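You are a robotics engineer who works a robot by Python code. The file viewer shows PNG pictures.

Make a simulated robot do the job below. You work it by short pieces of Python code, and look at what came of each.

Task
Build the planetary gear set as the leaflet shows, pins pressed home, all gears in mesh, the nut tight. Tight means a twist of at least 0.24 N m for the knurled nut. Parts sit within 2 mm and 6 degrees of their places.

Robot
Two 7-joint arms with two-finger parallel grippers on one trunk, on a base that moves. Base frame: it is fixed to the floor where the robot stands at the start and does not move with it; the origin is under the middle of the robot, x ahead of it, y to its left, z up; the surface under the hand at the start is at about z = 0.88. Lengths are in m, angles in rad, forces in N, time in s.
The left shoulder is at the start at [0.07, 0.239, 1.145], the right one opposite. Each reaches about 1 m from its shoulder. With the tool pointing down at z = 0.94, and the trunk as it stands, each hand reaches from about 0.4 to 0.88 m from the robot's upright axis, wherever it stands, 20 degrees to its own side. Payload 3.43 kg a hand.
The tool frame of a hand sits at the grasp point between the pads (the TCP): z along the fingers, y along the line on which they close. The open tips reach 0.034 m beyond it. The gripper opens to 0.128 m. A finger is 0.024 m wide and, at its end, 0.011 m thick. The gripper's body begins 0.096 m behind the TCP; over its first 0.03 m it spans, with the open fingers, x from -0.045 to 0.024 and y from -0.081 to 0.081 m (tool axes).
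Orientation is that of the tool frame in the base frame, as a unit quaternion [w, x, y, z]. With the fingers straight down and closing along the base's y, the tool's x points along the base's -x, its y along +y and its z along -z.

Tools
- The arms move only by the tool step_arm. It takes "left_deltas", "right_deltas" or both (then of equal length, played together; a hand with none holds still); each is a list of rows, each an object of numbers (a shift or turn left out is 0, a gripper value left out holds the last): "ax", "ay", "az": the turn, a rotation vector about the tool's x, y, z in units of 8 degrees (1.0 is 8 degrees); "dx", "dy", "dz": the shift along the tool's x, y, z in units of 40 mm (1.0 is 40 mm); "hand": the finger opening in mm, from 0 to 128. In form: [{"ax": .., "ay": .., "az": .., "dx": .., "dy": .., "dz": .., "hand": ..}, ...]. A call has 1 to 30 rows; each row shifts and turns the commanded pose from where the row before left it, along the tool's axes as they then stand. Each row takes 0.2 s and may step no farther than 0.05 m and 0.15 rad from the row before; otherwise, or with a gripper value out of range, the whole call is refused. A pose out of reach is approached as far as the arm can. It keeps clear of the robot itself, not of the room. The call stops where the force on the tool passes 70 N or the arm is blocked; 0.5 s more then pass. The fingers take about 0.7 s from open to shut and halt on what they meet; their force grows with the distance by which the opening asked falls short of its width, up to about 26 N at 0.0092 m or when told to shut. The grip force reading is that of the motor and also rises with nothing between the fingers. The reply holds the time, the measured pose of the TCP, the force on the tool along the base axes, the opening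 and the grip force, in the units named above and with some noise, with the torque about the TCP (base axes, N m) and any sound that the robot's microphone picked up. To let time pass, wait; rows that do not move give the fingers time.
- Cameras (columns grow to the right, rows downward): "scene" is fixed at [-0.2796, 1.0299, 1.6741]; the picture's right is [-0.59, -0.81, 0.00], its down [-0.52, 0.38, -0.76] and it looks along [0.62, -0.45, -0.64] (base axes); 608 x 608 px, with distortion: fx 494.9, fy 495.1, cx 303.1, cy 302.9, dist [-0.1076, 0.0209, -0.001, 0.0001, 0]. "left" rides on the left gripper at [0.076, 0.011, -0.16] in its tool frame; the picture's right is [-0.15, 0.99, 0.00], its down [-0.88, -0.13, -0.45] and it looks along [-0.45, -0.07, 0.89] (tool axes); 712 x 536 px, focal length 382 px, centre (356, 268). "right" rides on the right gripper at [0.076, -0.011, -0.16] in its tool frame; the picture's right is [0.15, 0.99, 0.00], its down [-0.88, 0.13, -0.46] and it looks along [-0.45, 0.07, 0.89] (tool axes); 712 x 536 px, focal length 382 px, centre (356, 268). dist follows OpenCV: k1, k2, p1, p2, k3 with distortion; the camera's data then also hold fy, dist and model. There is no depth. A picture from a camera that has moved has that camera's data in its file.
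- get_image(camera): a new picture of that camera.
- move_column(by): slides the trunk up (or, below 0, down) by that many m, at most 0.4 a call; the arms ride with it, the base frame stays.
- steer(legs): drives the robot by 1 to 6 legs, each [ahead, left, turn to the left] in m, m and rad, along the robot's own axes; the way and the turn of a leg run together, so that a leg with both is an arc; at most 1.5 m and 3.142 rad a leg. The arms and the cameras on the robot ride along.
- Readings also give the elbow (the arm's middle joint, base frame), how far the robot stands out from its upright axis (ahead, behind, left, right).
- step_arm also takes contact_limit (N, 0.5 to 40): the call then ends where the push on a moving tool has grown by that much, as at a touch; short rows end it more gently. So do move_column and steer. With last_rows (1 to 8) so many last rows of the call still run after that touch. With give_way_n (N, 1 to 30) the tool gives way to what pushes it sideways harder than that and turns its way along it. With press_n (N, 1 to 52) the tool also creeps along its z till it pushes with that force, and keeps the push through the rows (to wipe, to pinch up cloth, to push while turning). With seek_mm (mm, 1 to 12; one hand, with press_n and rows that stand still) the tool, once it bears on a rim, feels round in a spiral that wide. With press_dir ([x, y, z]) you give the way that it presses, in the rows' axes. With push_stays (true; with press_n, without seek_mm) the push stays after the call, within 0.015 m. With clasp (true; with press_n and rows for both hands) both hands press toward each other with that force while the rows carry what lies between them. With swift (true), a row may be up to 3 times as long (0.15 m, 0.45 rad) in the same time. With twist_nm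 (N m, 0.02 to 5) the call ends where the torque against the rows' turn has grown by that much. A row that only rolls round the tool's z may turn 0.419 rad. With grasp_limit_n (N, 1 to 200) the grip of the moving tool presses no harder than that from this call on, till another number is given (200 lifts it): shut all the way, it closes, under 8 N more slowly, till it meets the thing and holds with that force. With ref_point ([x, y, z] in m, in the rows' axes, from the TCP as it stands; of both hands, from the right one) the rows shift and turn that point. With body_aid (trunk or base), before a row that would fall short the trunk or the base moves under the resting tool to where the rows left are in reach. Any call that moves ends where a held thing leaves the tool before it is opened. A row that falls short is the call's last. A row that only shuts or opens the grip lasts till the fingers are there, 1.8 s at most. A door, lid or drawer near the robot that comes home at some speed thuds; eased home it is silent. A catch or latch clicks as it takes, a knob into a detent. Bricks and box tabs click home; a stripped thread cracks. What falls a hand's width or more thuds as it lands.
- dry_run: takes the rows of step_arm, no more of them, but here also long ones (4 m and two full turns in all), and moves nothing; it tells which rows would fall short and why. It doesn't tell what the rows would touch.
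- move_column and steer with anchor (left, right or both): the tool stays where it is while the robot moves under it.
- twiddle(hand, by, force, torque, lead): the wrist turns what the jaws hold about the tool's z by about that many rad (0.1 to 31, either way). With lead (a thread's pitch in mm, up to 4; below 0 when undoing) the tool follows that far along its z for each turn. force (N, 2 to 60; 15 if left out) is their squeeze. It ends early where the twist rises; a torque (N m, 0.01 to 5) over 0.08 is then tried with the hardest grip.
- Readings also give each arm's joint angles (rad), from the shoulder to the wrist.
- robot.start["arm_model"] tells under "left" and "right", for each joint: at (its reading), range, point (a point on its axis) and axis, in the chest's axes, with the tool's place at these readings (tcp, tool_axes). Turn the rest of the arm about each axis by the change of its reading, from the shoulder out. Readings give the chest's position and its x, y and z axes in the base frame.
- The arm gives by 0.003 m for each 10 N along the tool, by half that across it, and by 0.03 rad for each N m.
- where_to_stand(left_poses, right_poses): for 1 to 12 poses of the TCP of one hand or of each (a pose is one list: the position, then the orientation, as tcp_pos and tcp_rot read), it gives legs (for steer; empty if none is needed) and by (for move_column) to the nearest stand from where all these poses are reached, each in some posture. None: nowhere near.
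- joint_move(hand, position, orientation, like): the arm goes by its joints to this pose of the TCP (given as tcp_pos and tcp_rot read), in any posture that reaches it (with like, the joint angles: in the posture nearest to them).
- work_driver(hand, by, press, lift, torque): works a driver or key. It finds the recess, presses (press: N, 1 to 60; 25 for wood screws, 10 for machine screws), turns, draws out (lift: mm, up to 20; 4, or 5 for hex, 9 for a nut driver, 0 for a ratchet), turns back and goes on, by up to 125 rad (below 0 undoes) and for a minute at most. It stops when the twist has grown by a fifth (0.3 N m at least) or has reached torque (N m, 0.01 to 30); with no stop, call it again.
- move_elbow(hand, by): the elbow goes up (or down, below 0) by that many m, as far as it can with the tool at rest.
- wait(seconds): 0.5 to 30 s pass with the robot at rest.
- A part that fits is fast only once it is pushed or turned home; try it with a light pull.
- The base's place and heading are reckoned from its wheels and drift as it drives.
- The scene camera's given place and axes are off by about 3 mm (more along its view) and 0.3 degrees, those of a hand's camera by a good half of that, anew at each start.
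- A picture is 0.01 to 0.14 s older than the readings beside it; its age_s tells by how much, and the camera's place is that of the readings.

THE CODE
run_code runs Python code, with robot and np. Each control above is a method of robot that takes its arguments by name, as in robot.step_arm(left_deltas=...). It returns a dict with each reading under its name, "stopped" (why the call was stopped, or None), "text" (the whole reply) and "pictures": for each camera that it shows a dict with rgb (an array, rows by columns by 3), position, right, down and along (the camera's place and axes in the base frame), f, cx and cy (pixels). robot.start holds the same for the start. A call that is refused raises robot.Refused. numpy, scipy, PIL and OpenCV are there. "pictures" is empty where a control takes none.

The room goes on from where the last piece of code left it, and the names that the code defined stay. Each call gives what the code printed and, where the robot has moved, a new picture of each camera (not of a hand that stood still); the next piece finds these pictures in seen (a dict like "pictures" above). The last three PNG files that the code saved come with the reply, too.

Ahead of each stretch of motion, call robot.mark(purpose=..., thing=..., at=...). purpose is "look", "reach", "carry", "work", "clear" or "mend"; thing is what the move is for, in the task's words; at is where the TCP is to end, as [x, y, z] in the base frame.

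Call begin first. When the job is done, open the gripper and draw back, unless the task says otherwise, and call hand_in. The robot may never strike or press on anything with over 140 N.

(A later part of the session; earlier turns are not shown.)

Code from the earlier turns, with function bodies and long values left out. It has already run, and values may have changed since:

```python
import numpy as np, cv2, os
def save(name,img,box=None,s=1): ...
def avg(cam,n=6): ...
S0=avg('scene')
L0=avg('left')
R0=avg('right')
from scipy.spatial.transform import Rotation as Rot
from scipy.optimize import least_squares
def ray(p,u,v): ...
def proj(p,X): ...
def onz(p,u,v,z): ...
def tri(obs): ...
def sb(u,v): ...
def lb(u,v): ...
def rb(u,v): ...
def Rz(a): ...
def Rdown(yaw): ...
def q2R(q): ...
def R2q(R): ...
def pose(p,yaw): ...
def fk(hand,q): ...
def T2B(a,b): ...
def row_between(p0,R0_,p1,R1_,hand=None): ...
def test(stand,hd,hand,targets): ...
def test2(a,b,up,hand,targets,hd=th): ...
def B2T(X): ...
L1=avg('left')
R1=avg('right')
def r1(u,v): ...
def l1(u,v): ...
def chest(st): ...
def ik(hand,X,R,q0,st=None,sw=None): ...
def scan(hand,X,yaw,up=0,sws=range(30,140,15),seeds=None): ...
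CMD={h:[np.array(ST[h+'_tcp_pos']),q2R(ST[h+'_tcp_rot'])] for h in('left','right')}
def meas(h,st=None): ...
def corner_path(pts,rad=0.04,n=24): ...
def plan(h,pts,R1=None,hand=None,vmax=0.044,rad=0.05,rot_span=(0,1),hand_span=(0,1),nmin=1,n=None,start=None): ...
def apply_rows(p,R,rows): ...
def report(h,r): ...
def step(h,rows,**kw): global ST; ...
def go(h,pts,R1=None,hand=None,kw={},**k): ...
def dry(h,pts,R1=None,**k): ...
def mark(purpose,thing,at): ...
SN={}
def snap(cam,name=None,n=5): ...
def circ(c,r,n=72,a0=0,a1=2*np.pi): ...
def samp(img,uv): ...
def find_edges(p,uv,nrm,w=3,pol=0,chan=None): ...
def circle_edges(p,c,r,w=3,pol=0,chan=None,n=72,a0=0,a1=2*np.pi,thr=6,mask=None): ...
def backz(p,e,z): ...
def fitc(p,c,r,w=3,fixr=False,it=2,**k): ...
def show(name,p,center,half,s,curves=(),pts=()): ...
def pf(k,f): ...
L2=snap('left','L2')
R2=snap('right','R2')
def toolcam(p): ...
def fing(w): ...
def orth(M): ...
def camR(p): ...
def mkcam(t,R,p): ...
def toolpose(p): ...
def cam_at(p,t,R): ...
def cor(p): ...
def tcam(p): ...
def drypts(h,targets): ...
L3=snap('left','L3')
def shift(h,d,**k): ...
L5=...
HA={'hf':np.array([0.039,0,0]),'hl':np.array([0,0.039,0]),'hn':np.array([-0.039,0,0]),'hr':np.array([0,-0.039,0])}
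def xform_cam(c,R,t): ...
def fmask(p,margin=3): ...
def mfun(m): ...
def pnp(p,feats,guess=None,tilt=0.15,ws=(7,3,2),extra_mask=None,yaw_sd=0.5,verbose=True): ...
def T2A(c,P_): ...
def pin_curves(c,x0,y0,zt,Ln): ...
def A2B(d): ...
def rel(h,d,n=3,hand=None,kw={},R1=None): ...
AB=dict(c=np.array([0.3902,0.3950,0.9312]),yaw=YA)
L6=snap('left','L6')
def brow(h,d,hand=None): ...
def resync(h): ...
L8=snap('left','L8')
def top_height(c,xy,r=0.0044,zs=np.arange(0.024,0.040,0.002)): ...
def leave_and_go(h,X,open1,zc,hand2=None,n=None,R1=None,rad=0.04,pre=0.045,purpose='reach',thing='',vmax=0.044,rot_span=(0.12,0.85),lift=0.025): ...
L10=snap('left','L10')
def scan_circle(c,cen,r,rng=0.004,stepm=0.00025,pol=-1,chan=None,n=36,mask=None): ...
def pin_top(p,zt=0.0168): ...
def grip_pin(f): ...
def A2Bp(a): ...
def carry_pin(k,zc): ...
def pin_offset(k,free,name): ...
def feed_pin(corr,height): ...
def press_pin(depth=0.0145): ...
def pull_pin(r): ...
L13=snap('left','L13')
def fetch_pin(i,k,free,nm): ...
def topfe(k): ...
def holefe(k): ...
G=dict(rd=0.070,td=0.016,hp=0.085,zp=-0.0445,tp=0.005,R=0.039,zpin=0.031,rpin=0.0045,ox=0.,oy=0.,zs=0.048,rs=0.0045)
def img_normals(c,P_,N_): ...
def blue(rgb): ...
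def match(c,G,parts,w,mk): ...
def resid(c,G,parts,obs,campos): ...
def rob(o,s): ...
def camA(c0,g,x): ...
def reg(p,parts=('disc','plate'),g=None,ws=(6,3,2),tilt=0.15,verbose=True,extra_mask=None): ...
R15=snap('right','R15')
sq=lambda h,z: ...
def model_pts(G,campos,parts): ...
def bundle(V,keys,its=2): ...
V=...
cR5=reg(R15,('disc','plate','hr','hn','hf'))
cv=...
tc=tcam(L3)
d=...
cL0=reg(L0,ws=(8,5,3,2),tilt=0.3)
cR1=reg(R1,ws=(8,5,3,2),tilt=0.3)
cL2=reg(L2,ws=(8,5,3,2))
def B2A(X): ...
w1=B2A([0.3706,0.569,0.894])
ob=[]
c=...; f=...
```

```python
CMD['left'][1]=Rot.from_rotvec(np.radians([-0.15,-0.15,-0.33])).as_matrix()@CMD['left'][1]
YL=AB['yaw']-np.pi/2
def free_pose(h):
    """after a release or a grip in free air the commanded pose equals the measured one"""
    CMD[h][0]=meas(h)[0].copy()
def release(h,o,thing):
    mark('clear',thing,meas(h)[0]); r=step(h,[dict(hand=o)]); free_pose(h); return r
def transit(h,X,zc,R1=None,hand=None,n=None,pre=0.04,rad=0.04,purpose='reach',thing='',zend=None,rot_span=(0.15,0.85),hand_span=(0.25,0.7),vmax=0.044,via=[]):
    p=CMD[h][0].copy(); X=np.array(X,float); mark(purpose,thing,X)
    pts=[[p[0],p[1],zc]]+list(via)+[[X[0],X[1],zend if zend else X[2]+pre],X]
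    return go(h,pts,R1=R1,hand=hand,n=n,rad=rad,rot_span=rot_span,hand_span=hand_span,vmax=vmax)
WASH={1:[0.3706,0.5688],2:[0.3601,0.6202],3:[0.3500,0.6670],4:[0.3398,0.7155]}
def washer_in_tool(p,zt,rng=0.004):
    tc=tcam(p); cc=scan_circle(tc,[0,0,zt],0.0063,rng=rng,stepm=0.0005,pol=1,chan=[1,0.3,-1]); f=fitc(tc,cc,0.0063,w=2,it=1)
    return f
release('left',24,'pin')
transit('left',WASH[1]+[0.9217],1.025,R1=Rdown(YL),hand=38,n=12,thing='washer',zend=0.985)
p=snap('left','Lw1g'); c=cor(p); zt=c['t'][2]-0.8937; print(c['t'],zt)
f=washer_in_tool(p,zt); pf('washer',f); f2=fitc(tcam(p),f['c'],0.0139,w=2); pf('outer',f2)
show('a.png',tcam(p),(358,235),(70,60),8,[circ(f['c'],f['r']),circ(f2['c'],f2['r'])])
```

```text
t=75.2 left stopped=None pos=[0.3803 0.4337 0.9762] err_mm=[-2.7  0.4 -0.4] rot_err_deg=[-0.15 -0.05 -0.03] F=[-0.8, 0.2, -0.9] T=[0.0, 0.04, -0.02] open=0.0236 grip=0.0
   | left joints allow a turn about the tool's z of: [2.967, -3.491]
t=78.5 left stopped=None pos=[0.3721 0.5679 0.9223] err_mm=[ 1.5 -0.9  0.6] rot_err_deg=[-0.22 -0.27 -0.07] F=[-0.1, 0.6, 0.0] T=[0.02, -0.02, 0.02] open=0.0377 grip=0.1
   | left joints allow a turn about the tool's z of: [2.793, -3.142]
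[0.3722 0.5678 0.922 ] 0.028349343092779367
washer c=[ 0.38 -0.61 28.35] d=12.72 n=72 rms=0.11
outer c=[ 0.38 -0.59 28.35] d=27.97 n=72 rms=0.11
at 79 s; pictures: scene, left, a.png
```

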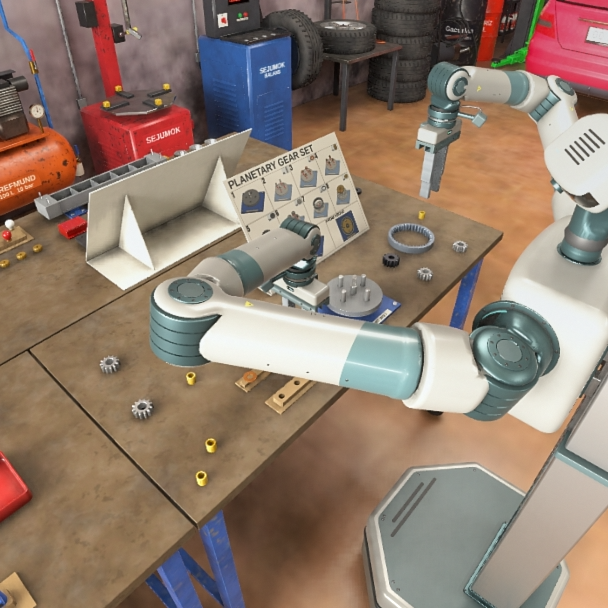

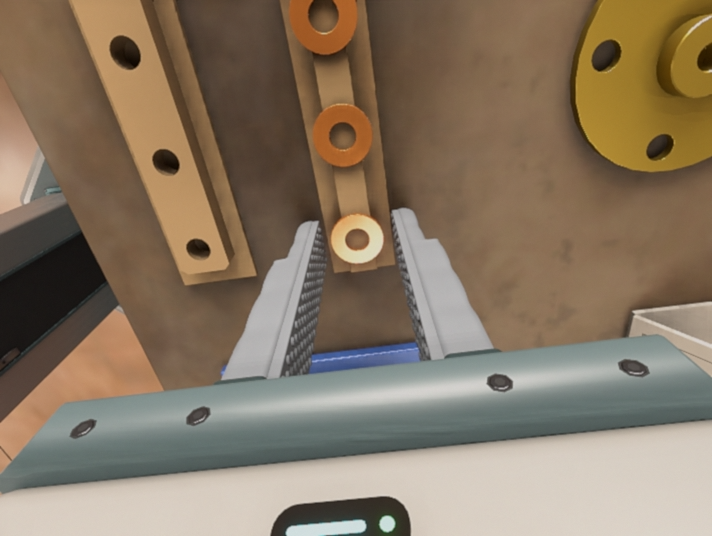

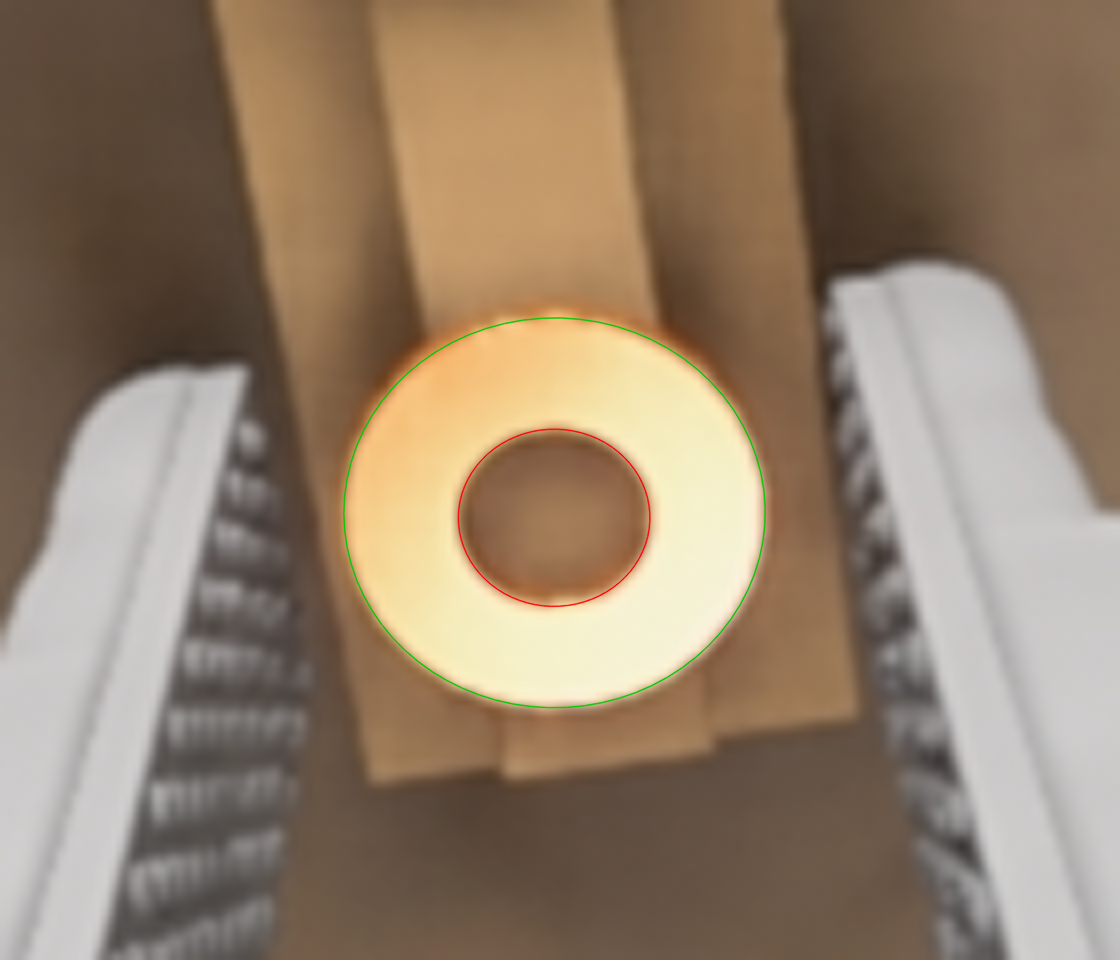

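```python
def grip(h,w,thing,d=None,pre=None):
    mark('reach',thing,CMD[h][0])
    rows=[]
    if d is not None and np.linalg.norm(d)>0.0007: rows.append(dict(dx=d[0]/0.04,dy=d[1]/0.04,dz=d[2]/0.04,**({'hand':pre} if pre else {})))
    r=step(h,rows+[dict(hand=w)]); CMD[h][0]=(CMD[h][0]+2*meas(h)[0])/3; return r
def washer_hover(k,zt,nm):
    X=A2Bp(HA[k]+[0,0,0.031+0.006+zt+0.0025])
    transit('left',X,0.975 if False else 1.0,R1=Rdown(YL),n=13,purpose='carry',thing='washer',zend=1.035 if k=='hr' else 1.025,via=[A2Bp([HA[k][0]*0.5,0.085,0.0])*[1,1,0]+[0,0,1.035 if k=='hr' else 1.025]],rad=0.035)
    return washer_offset(k,zt,nm)
def washer_offset(k,zt,nm):
    p=snap('left',nm); p['open']=0.027
    c=reg(p); tc=tcam(p)
    cc=scan_circle(tc,[0,0,zt],0.014,rng=0.004,stepm=0.0005,pol=-1,chan=[1,0,-1])
    f=fitc(tc,cc,0.014,w=2,chan=[-1,0,1]); fi=fitc(tc,f['c'],0.00635,w=2,chan=[1,0,-1]); pf('outer',f); pf('inner',fi)
    w=T2A(c,(f['c']+fi['c'])/2)[0]; off=w-HA[k]-[0,0,0.031]; print('washer off',np.round(off*1e3,2))
    cv=[T2A(c,circ(f['c'],f['r'])),T2A(c,circ(fi['c'],fi['r'])),circ(HA[k]+[0,0,0.031],0.0045)]
    show('a.png',c,(358,235),(50,45),10,cv)
    R_=snap('right'); cR5['rgb']=R_['rgb']; show('b.png',cR5,HA[k]+[0,0,0.03],(45,40),11,cv)
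    return off
r=grip('left',23,'washer')
if 0.024<r['left_opening']<0.03: off=washer_hover('hr',zt,'Lw1h')
```

```text
t=79.1 left stopped=None pos=[0.3728 0.5671 0.9225] err_mm=[ 2.2 -1.7  0.8] rot_err_deg=[-0.3  -0.2  -0.07] F=[0.1, -0.7, 0.4] T=[0.01, 0.01, -0.01] open=0.0274 grip=12.0
   | left joints allow a turn about the tool's z of: [2.793, -3.142]
t=82.7 left stopped=None pos=[0.3995 0.3575 0.9993] err_mm=[0.76 0.38 0.45] rot_err_deg=[-0.09  0.07 -0.16] F=[-0.5, 1.1, -1.2] T=[-0.03, 0.01, -0.03] open=0.0274 grip=11.7
   | left joints allow a turn about the tool's z of: [3.142, -3.665]
carrier [390.94 395.1  930.77] yaw 12.48 tilt [-0.07  0.04] | tool in A [  0.27 -39.31  68.13] {'disc': (65, 0.01, 0.13), 'plate': (41, 0.01, 0.11)}
outer c=[ 0.38  0.07 28.35] d=28.39 n=65 rms=0.24
inner c=[ 0.88 -0.12 28.35] d=12.20 n=72 rms=0.15
washer off [0.25 0.28 8.78]
at 83 s; pictures: scene, left, a.png, b.png
```

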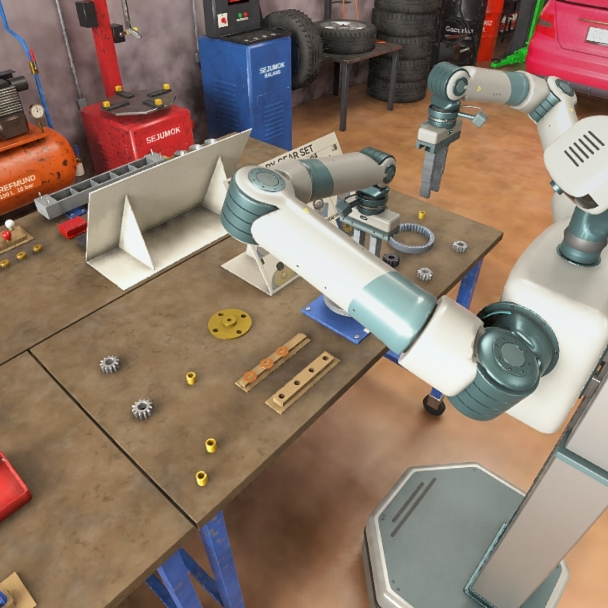

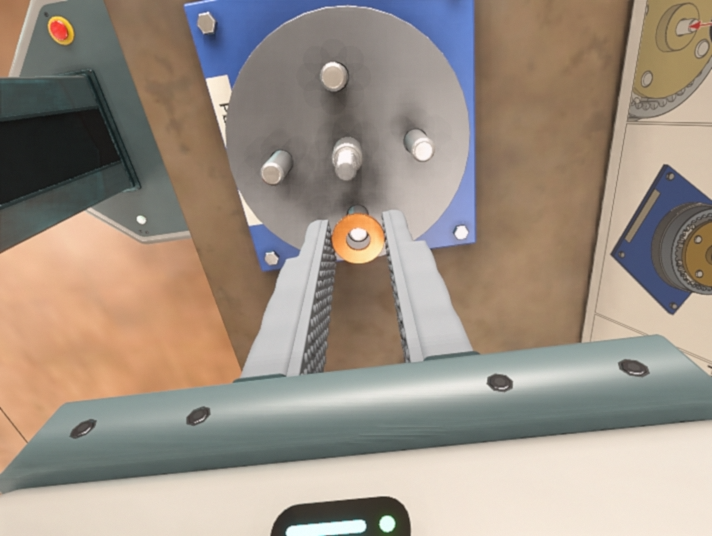

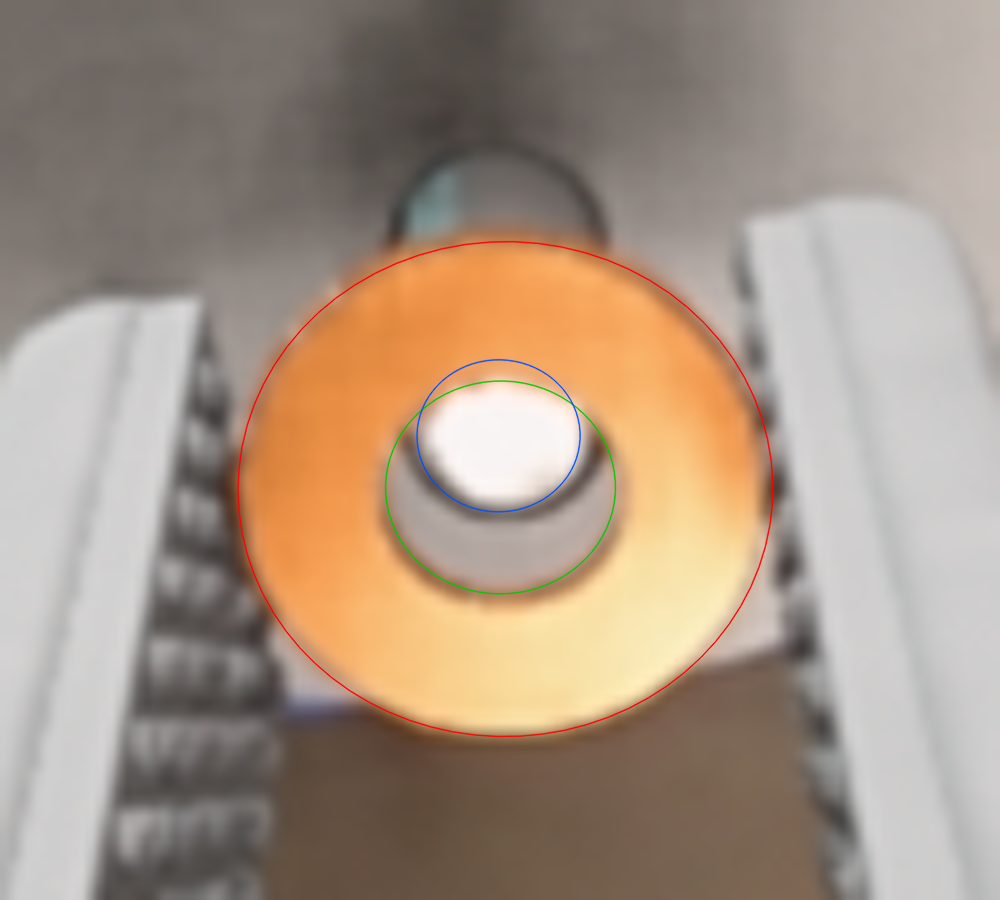

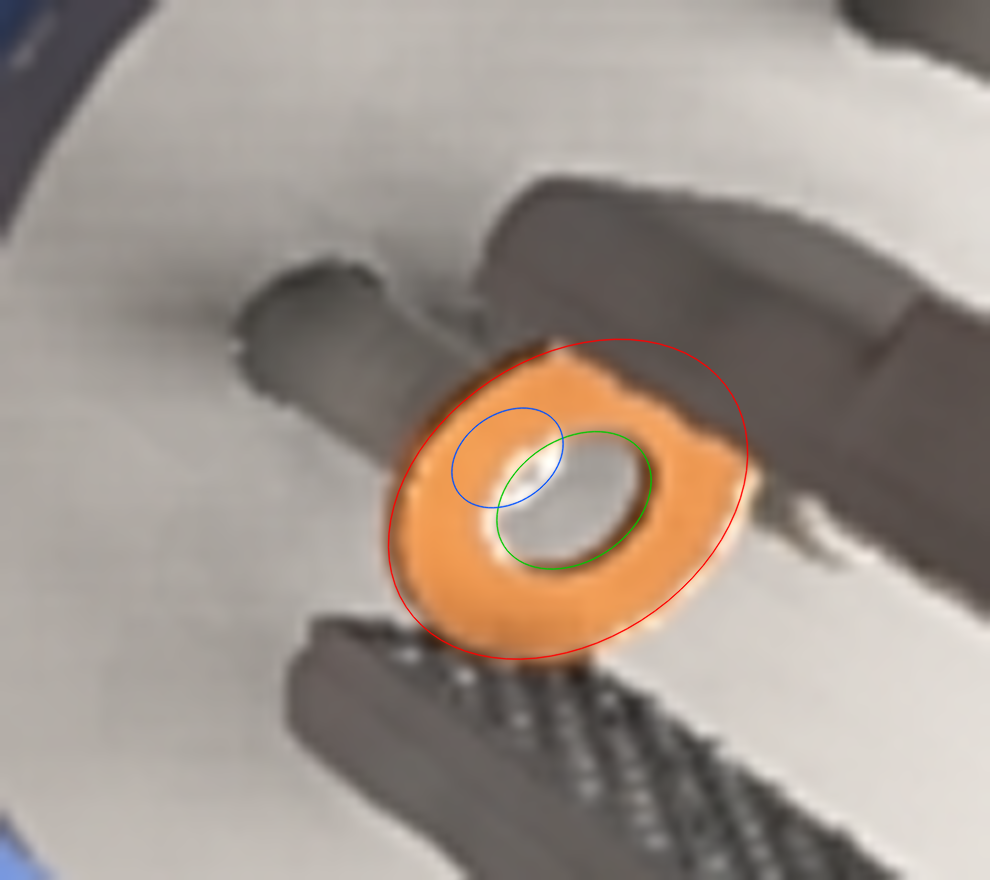

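```python
def slide_down(h,off,first,total,thing,limit=3.0,st=0.004):
    """correct by -off within the first `first` m of the way down, go `total` m down in all"""
    mark('carry',thing,meas(h)[0]+A2B([-off[0],-off[1],-total]))
    n=int(np.ceil((total-first)/st))
    rows=[brow(h,A2B([-off[0]*0.7,-off[1]*0.7,-first*0.4])),brow(h,A2B([-off[0]*0.3,-off[1]*0.3,-first*0.6]))]+[brow(h,[0,0,-(total-first)/n])]*n
    r=step(h,rows,contact_limit=limit)
    if r['stopped']: resync(h)
    return r
r=slide_down('left',off,0.005,0.0328,'washer')
p=snap('left'); p['open']=0.027; c=reg(p)
R_=snap('right'); cR5['rgb']=R_['rgb']; show('b.png',cR5,HA['hr']+[0,0,0.015],(45,40),11)
```

```text
t=84.3 left stopped=stopped in row 6 (left hand): the force on the tool changed by as much as was asked; the commanded pose now lies on the row's line, as far along as the tool got pos=[0.3998 0.3577 0.9896] err_mm=[ 1.24  0.91 23.55] rot_err_deg=[-0.02  0.16 -0.16] F=[-0.4, 0.1, -1.0] T=[0.03, 0.0, 0.04] open=0.0274 grip=12.2
   | left joints allow a turn about the tool's z of: [3.142, -3.665]
   | stopped in row 6 (left hand): the force on the tool changed by as much as was asked; the commanded pose now lies on the row's line, as far along as the tool got
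carrier [390.78 394.67 930.73] yaw 12.49 tilt [-0.07  0.07] | tool in A [  0.79 -38.72  58.59] {'disc': (62, 0.01, 0.13), 'plate': (43, -0.01, 0.08)}
at 84 s; pictures: scene, left, b.png
```

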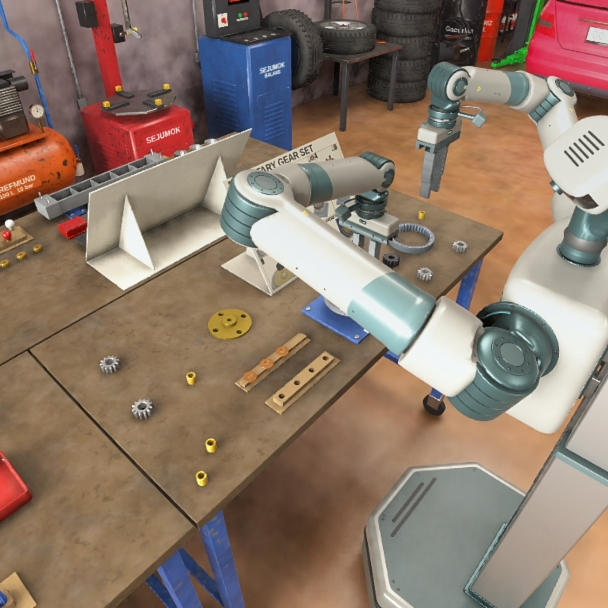

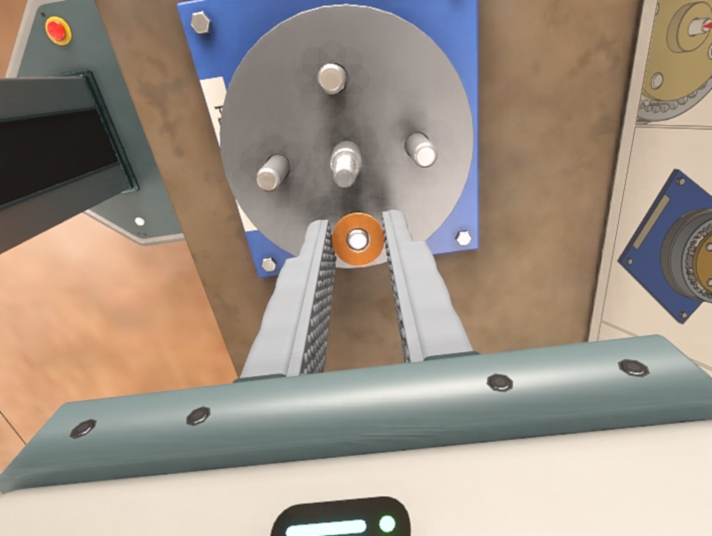

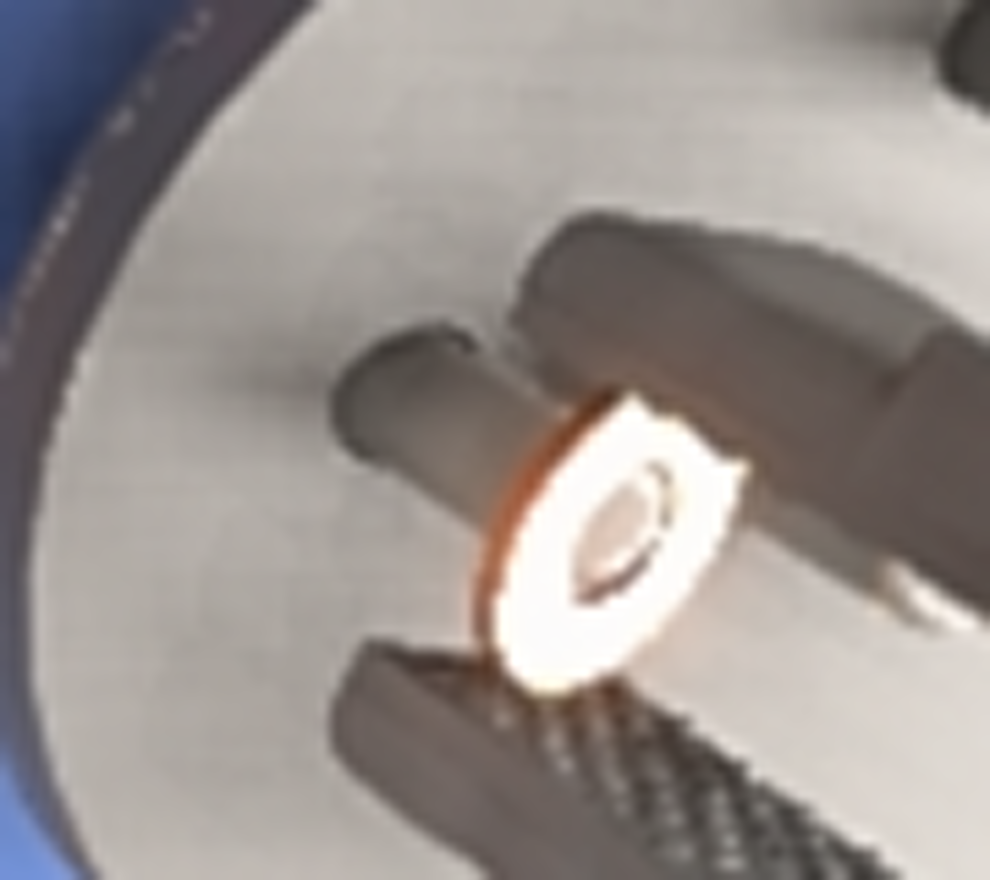

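```python
def tcirc(cn,tx,ty,r,dz=0,n=72): return (Rot.from_rotvec([tx,ty,0]).as_matrix()@(circ([0,0,dz],r,n)).T).T+cn
cn=T2A(c,[0.0004,0,0.0283])[0]; print(cn)
tl=np.radians(-22)
cv=[tcirc(cn,tl,0,0.014),tcirc(cn,tl,0,0.00635),circ(HA['hr']+[0,0,0.031],0.0045)]
show('a.png',c,(358,235),(50,45),10,cv); show('b.png',cR5,HA['hr']+[0,0,0.025],(35,35),13,cv)
```

```text
[ 0.0008 -0.0383  0.0303]
at 84 s; pictures: a.png, b.png
```

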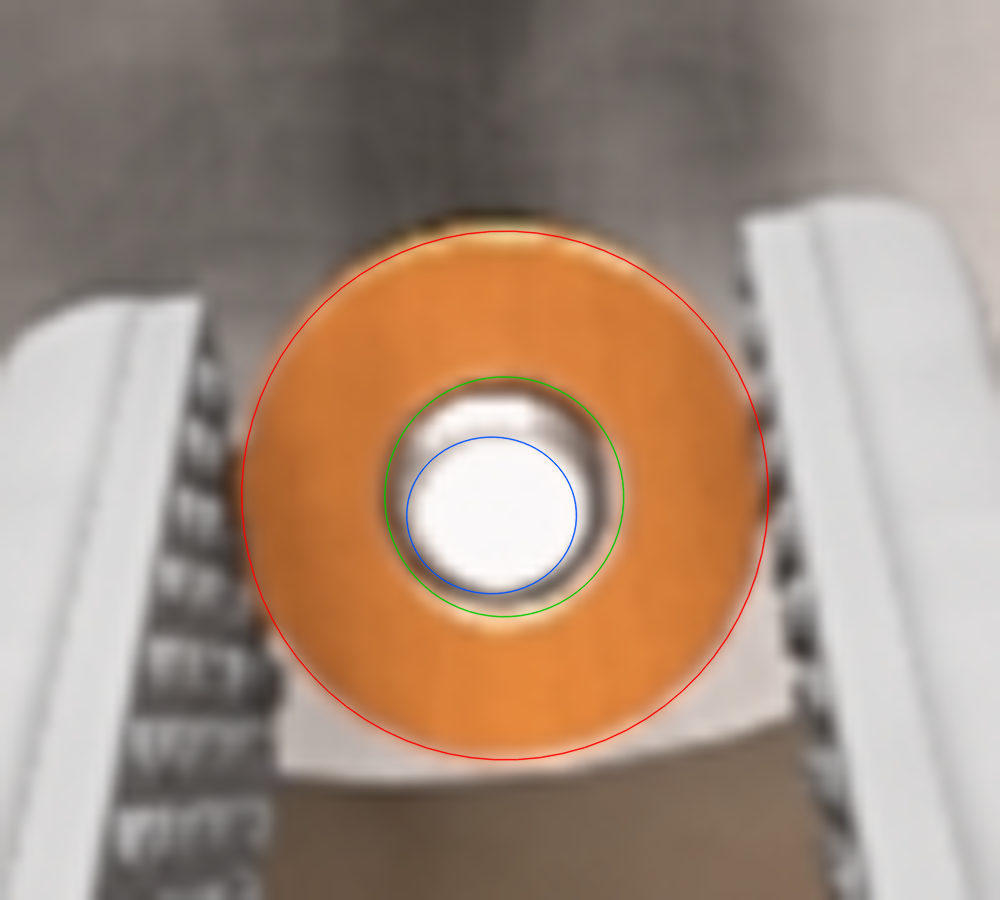

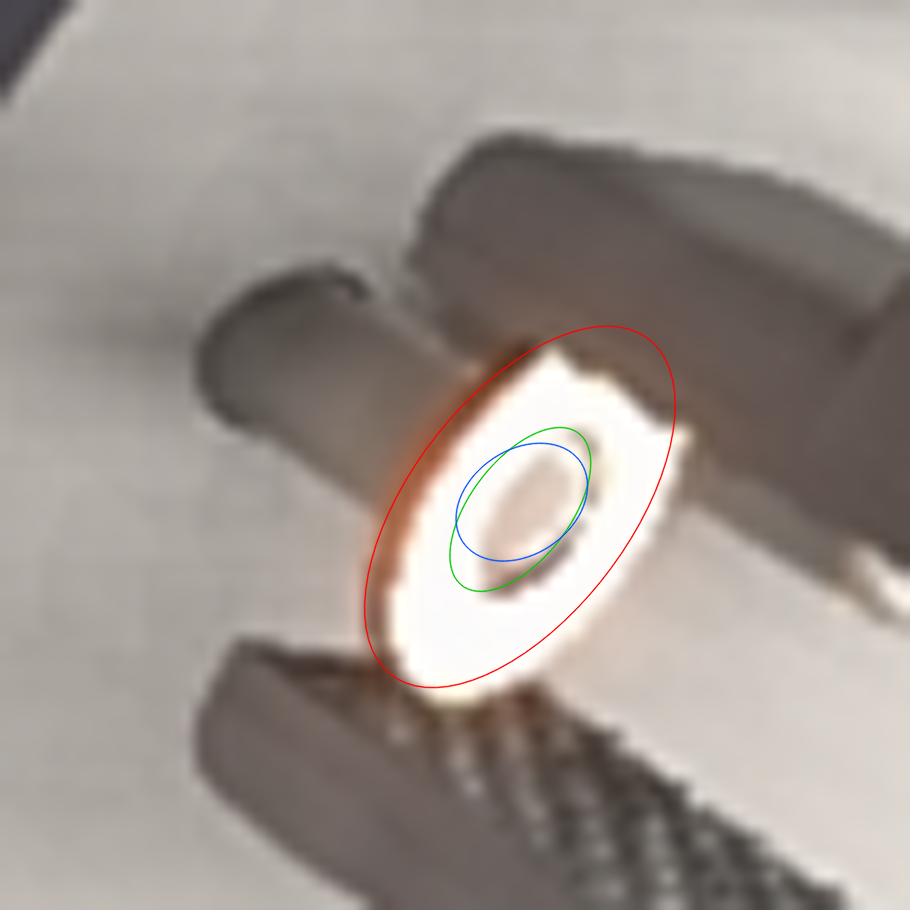

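```python
mark('mend','washer',meas('left')[0]+A2B([-0.0005,-0.0015,-0.008]))
rows=[brow('left',A2B([-0.0005,-0.0012,0])),brow('left',A2B([0,-0.0005,-0.001]))]+[brow('left',[0,0,-0.0015])]*5
r=step('left',rows,contact_limit=6)
if r['stopped']: resync('left')
p=snap('left'); p['open']=0.027; c=reg(p)
R_=snap('right'); cR5['rgb']=R_['rgb']; show('b.png',cR5,HA['hr']+[0,0,0.02],(35,35),13); show('a.png',c,(358,235),(50,45),10)
```

```text
t=86.3 left stopped=stopped in row 7 (left hand): the force on the tool changed by as much as was asked; the commanded pose now lies on the row's line, as far along as the tool got pos=[0.3993 0.3551 0.986 ] err_mm=[-0.38 -0.83  4.9 ] rot_err_deg=[-0.02  0.16 -0.16] F=[-0.7, 0.2, -1.3] T=[-0.03, 0.03, 0.04] open=0.0274 grip=12.3
   | left joints allow a turn about the tool's z of: [3.142, -3.665]
   | stopped in row 7 (left hand): the force on the tool changed by as much as was asked; the commanded pose now lies on the row's line, as far along as the tool got
carrier [390.53 394.36 930.6 ] yaw 12.5 tilt [-0.06  0.07] | tool in A [  0.21 -40.53  55.03] {'disc': (57, 0.0, 0.12), 'plate': (41, -0.0, 0.0)}
at 86 s; pictures: scene, left, b.png, a.png
```

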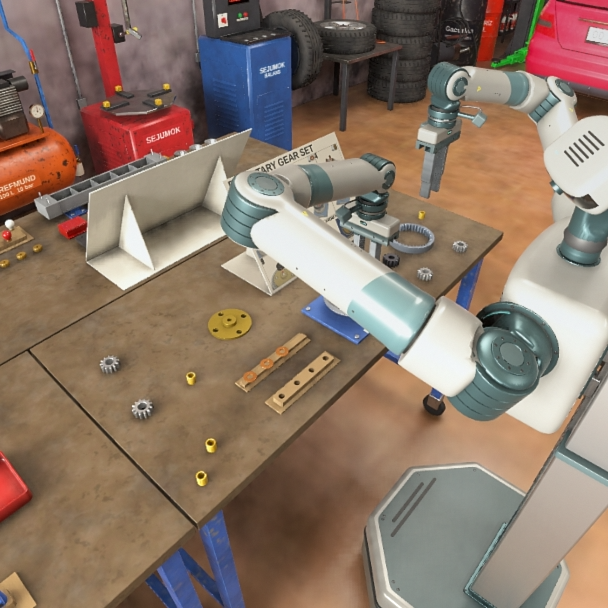

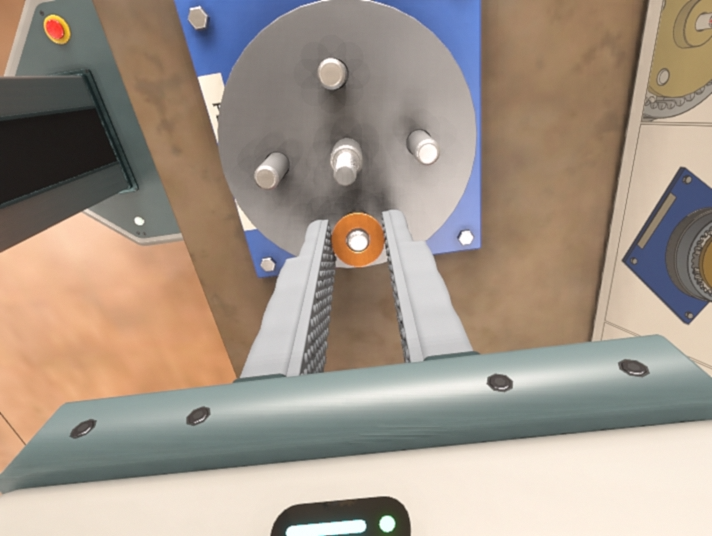

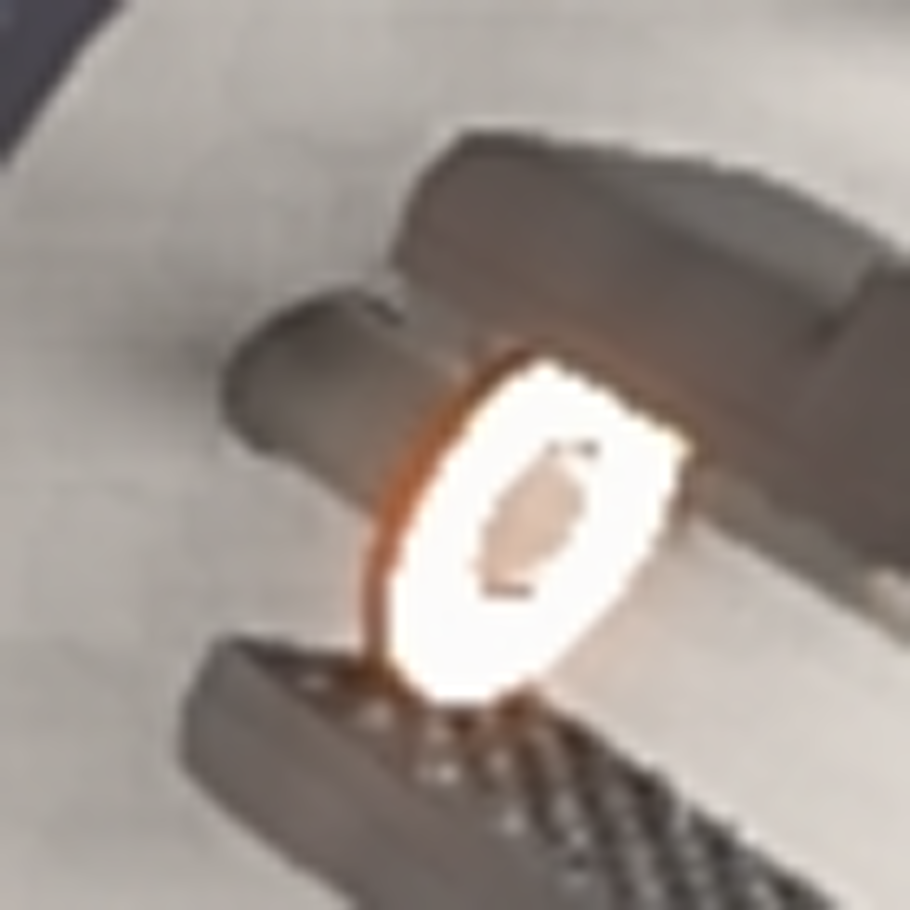

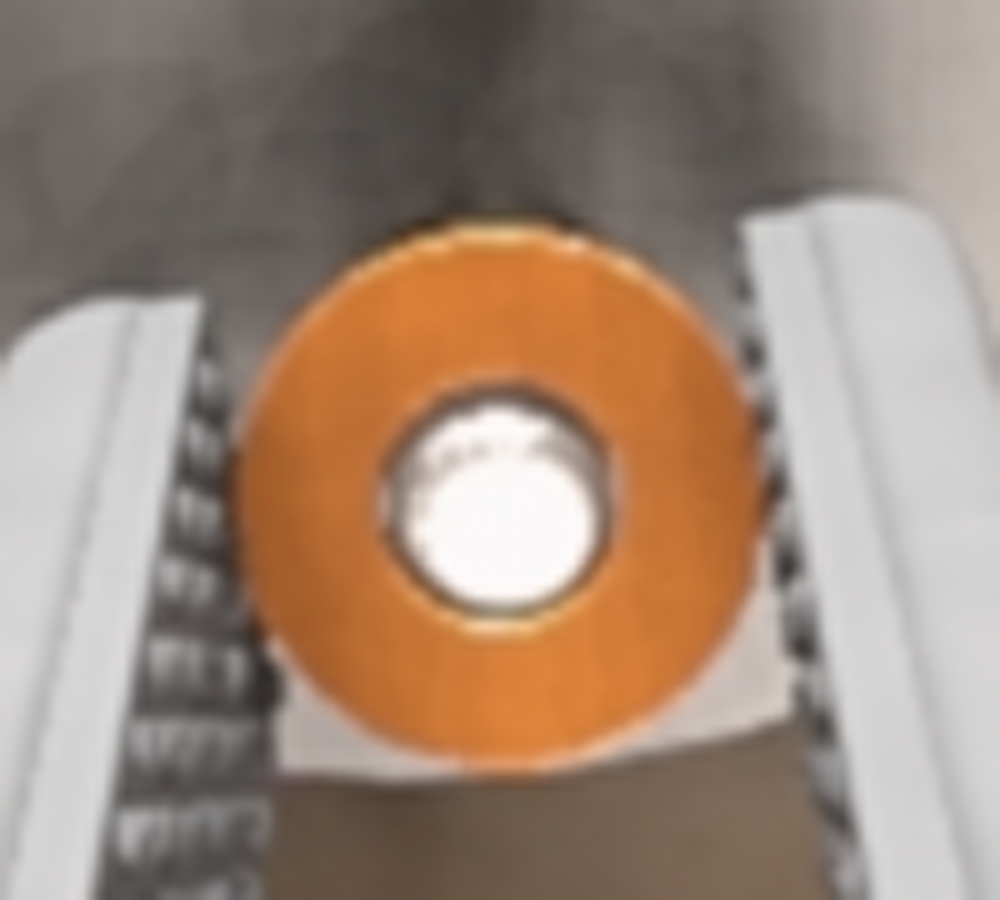

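```python
mark('mend','washer',meas('left')[0])
r=step('left',[dict(hand=31),dict(dz=0)])
p=snap('left'); p['open']=0.031; c=reg(p)
R_=snap('right'); cR5['rgb']=R_['rgb']; show('b.png',cR5,HA['hr']+[0,0,0.02],(35,35),13,[circ(HA['hr']+[0,0,0.0025],0.014)]); show('a.png',c,(358,225),(50,45),10,[circ(HA['hr']+[0,0,0.0025],0.014)])
```

```text
t=87.1 left stopped=None pos=[0.3987 0.3549 0.9871] err_mm=[-0.6 -0.2  1.1] rot_err_deg=[-0.02  0.16 -0.16] F=[0.1, -0.3, 0.6] T=[-0.02, -0.01, -0.01] open=0.0311 grip=0.1
   | left joints allow a turn about the tool's z of: [3.142, -3.665]
carrier [390.28 394.6  931.22] yaw 12.5 tilt [-0.07  0.09] | tool in A [ -0.21 -40.81  55.9 ] {'disc': (56, 0.01, 0.13), 'plate': (40, 0.01, 0.11)}
at 87 s; pictures: scene, left, b.png, a.png
```

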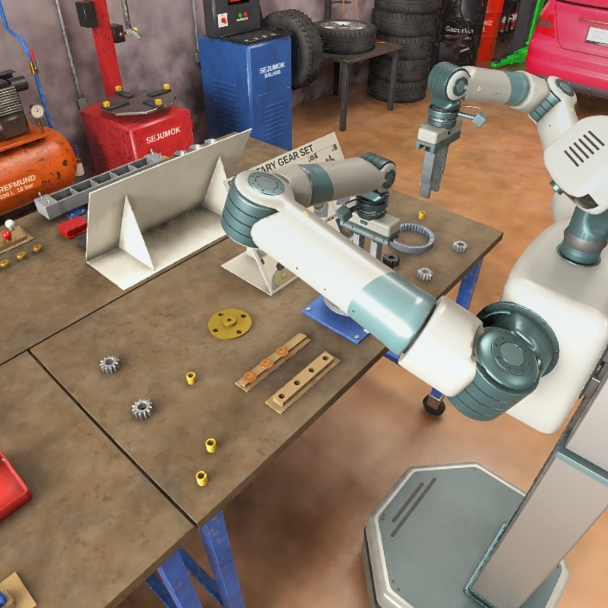

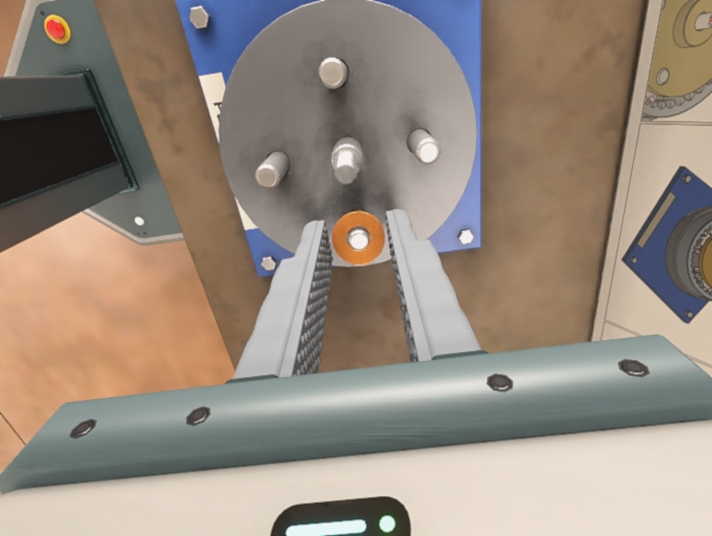

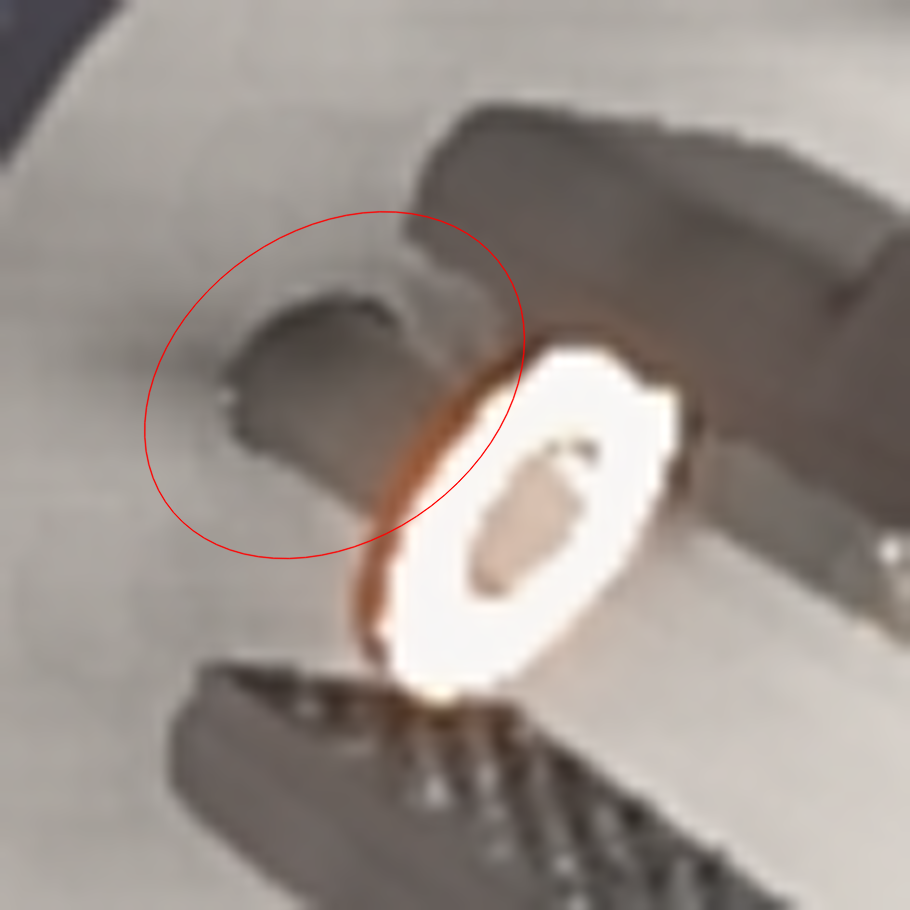

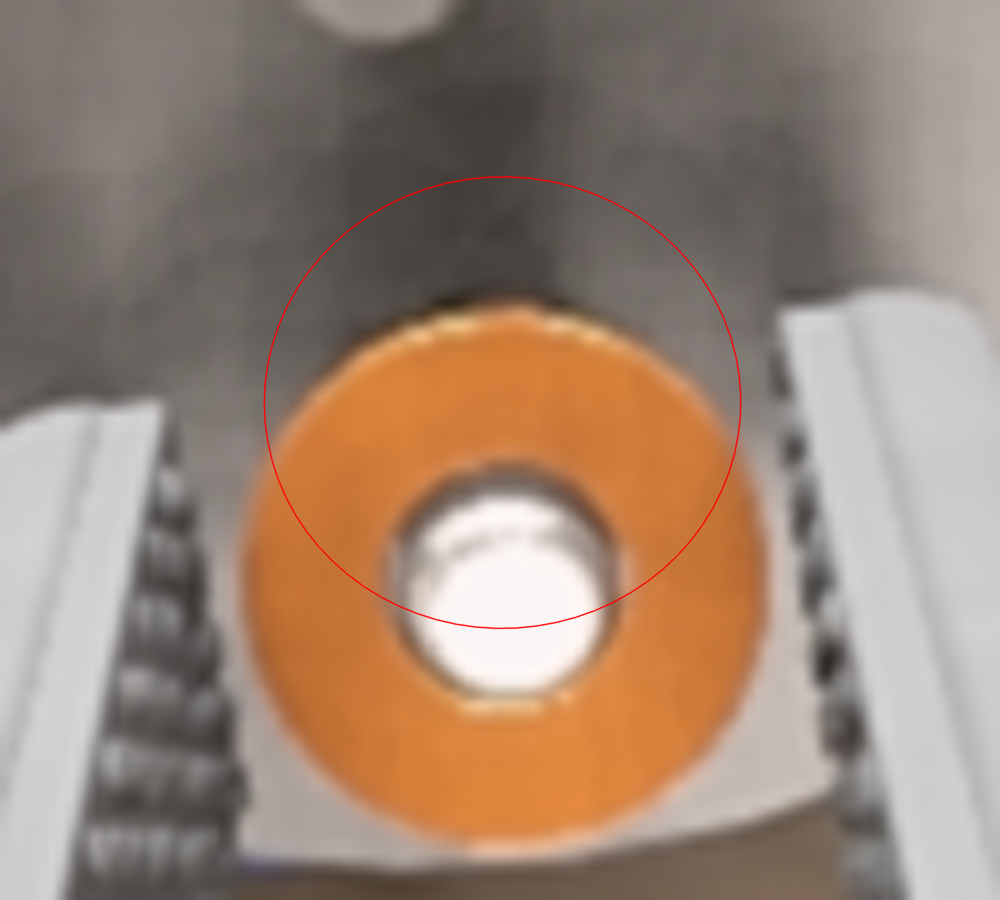

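```python
free_pose('left'); p0=CMD['left'][0].copy(); tA=c['t']
def toA(a): return p0+A2B(np.array(a)-tA)
mark('mend','washer',toA([0,-0.0595,0.034+0.0285]))
rows,_=plan('left',[toA([0,-0.047,0.034+0.042]),toA([0,-0.0595,0.034+0.042])],rad=0.008,n=5)
rows[3]['hand']=16; rows[4]['hand']=3
step('left',rows+[dict(hand=3)])
p=snap('left'); p['open']=0.003; c=reg(p)
R_=snap('right'); cR5['rgb']=R_['rgb']; show('b.png',cR5,HA['hr']+[0,0,0.02],(45,45),10); show('a.png',c,(358,215),(50,45),10)
```

```text
t=88.4 left stopped=None pos=[0.4038 0.3388 1.0062] err_mm=[ 0.88  2.11 -1.  ] rot_err_deg=[0.05 0.25 0.  ] F=[0.6, -0.7, -0.3] T=[-0.02, -0.02, -0.03] open=0.0028 grip=0.0
   | left joints allow a turn about the tool's z of: [3.142, -3.665]
carrier [390.45 394.94 930.73] yaw 12.51 tilt [-0.04  0.05] | tool in A [  0.45 -57.8   75.54] {'disc': (57, -0.01, 0.11), 'plate': (49, 0.0, 0.12)}
at 88 s; pictures: scene, left, b.png, a.png
```

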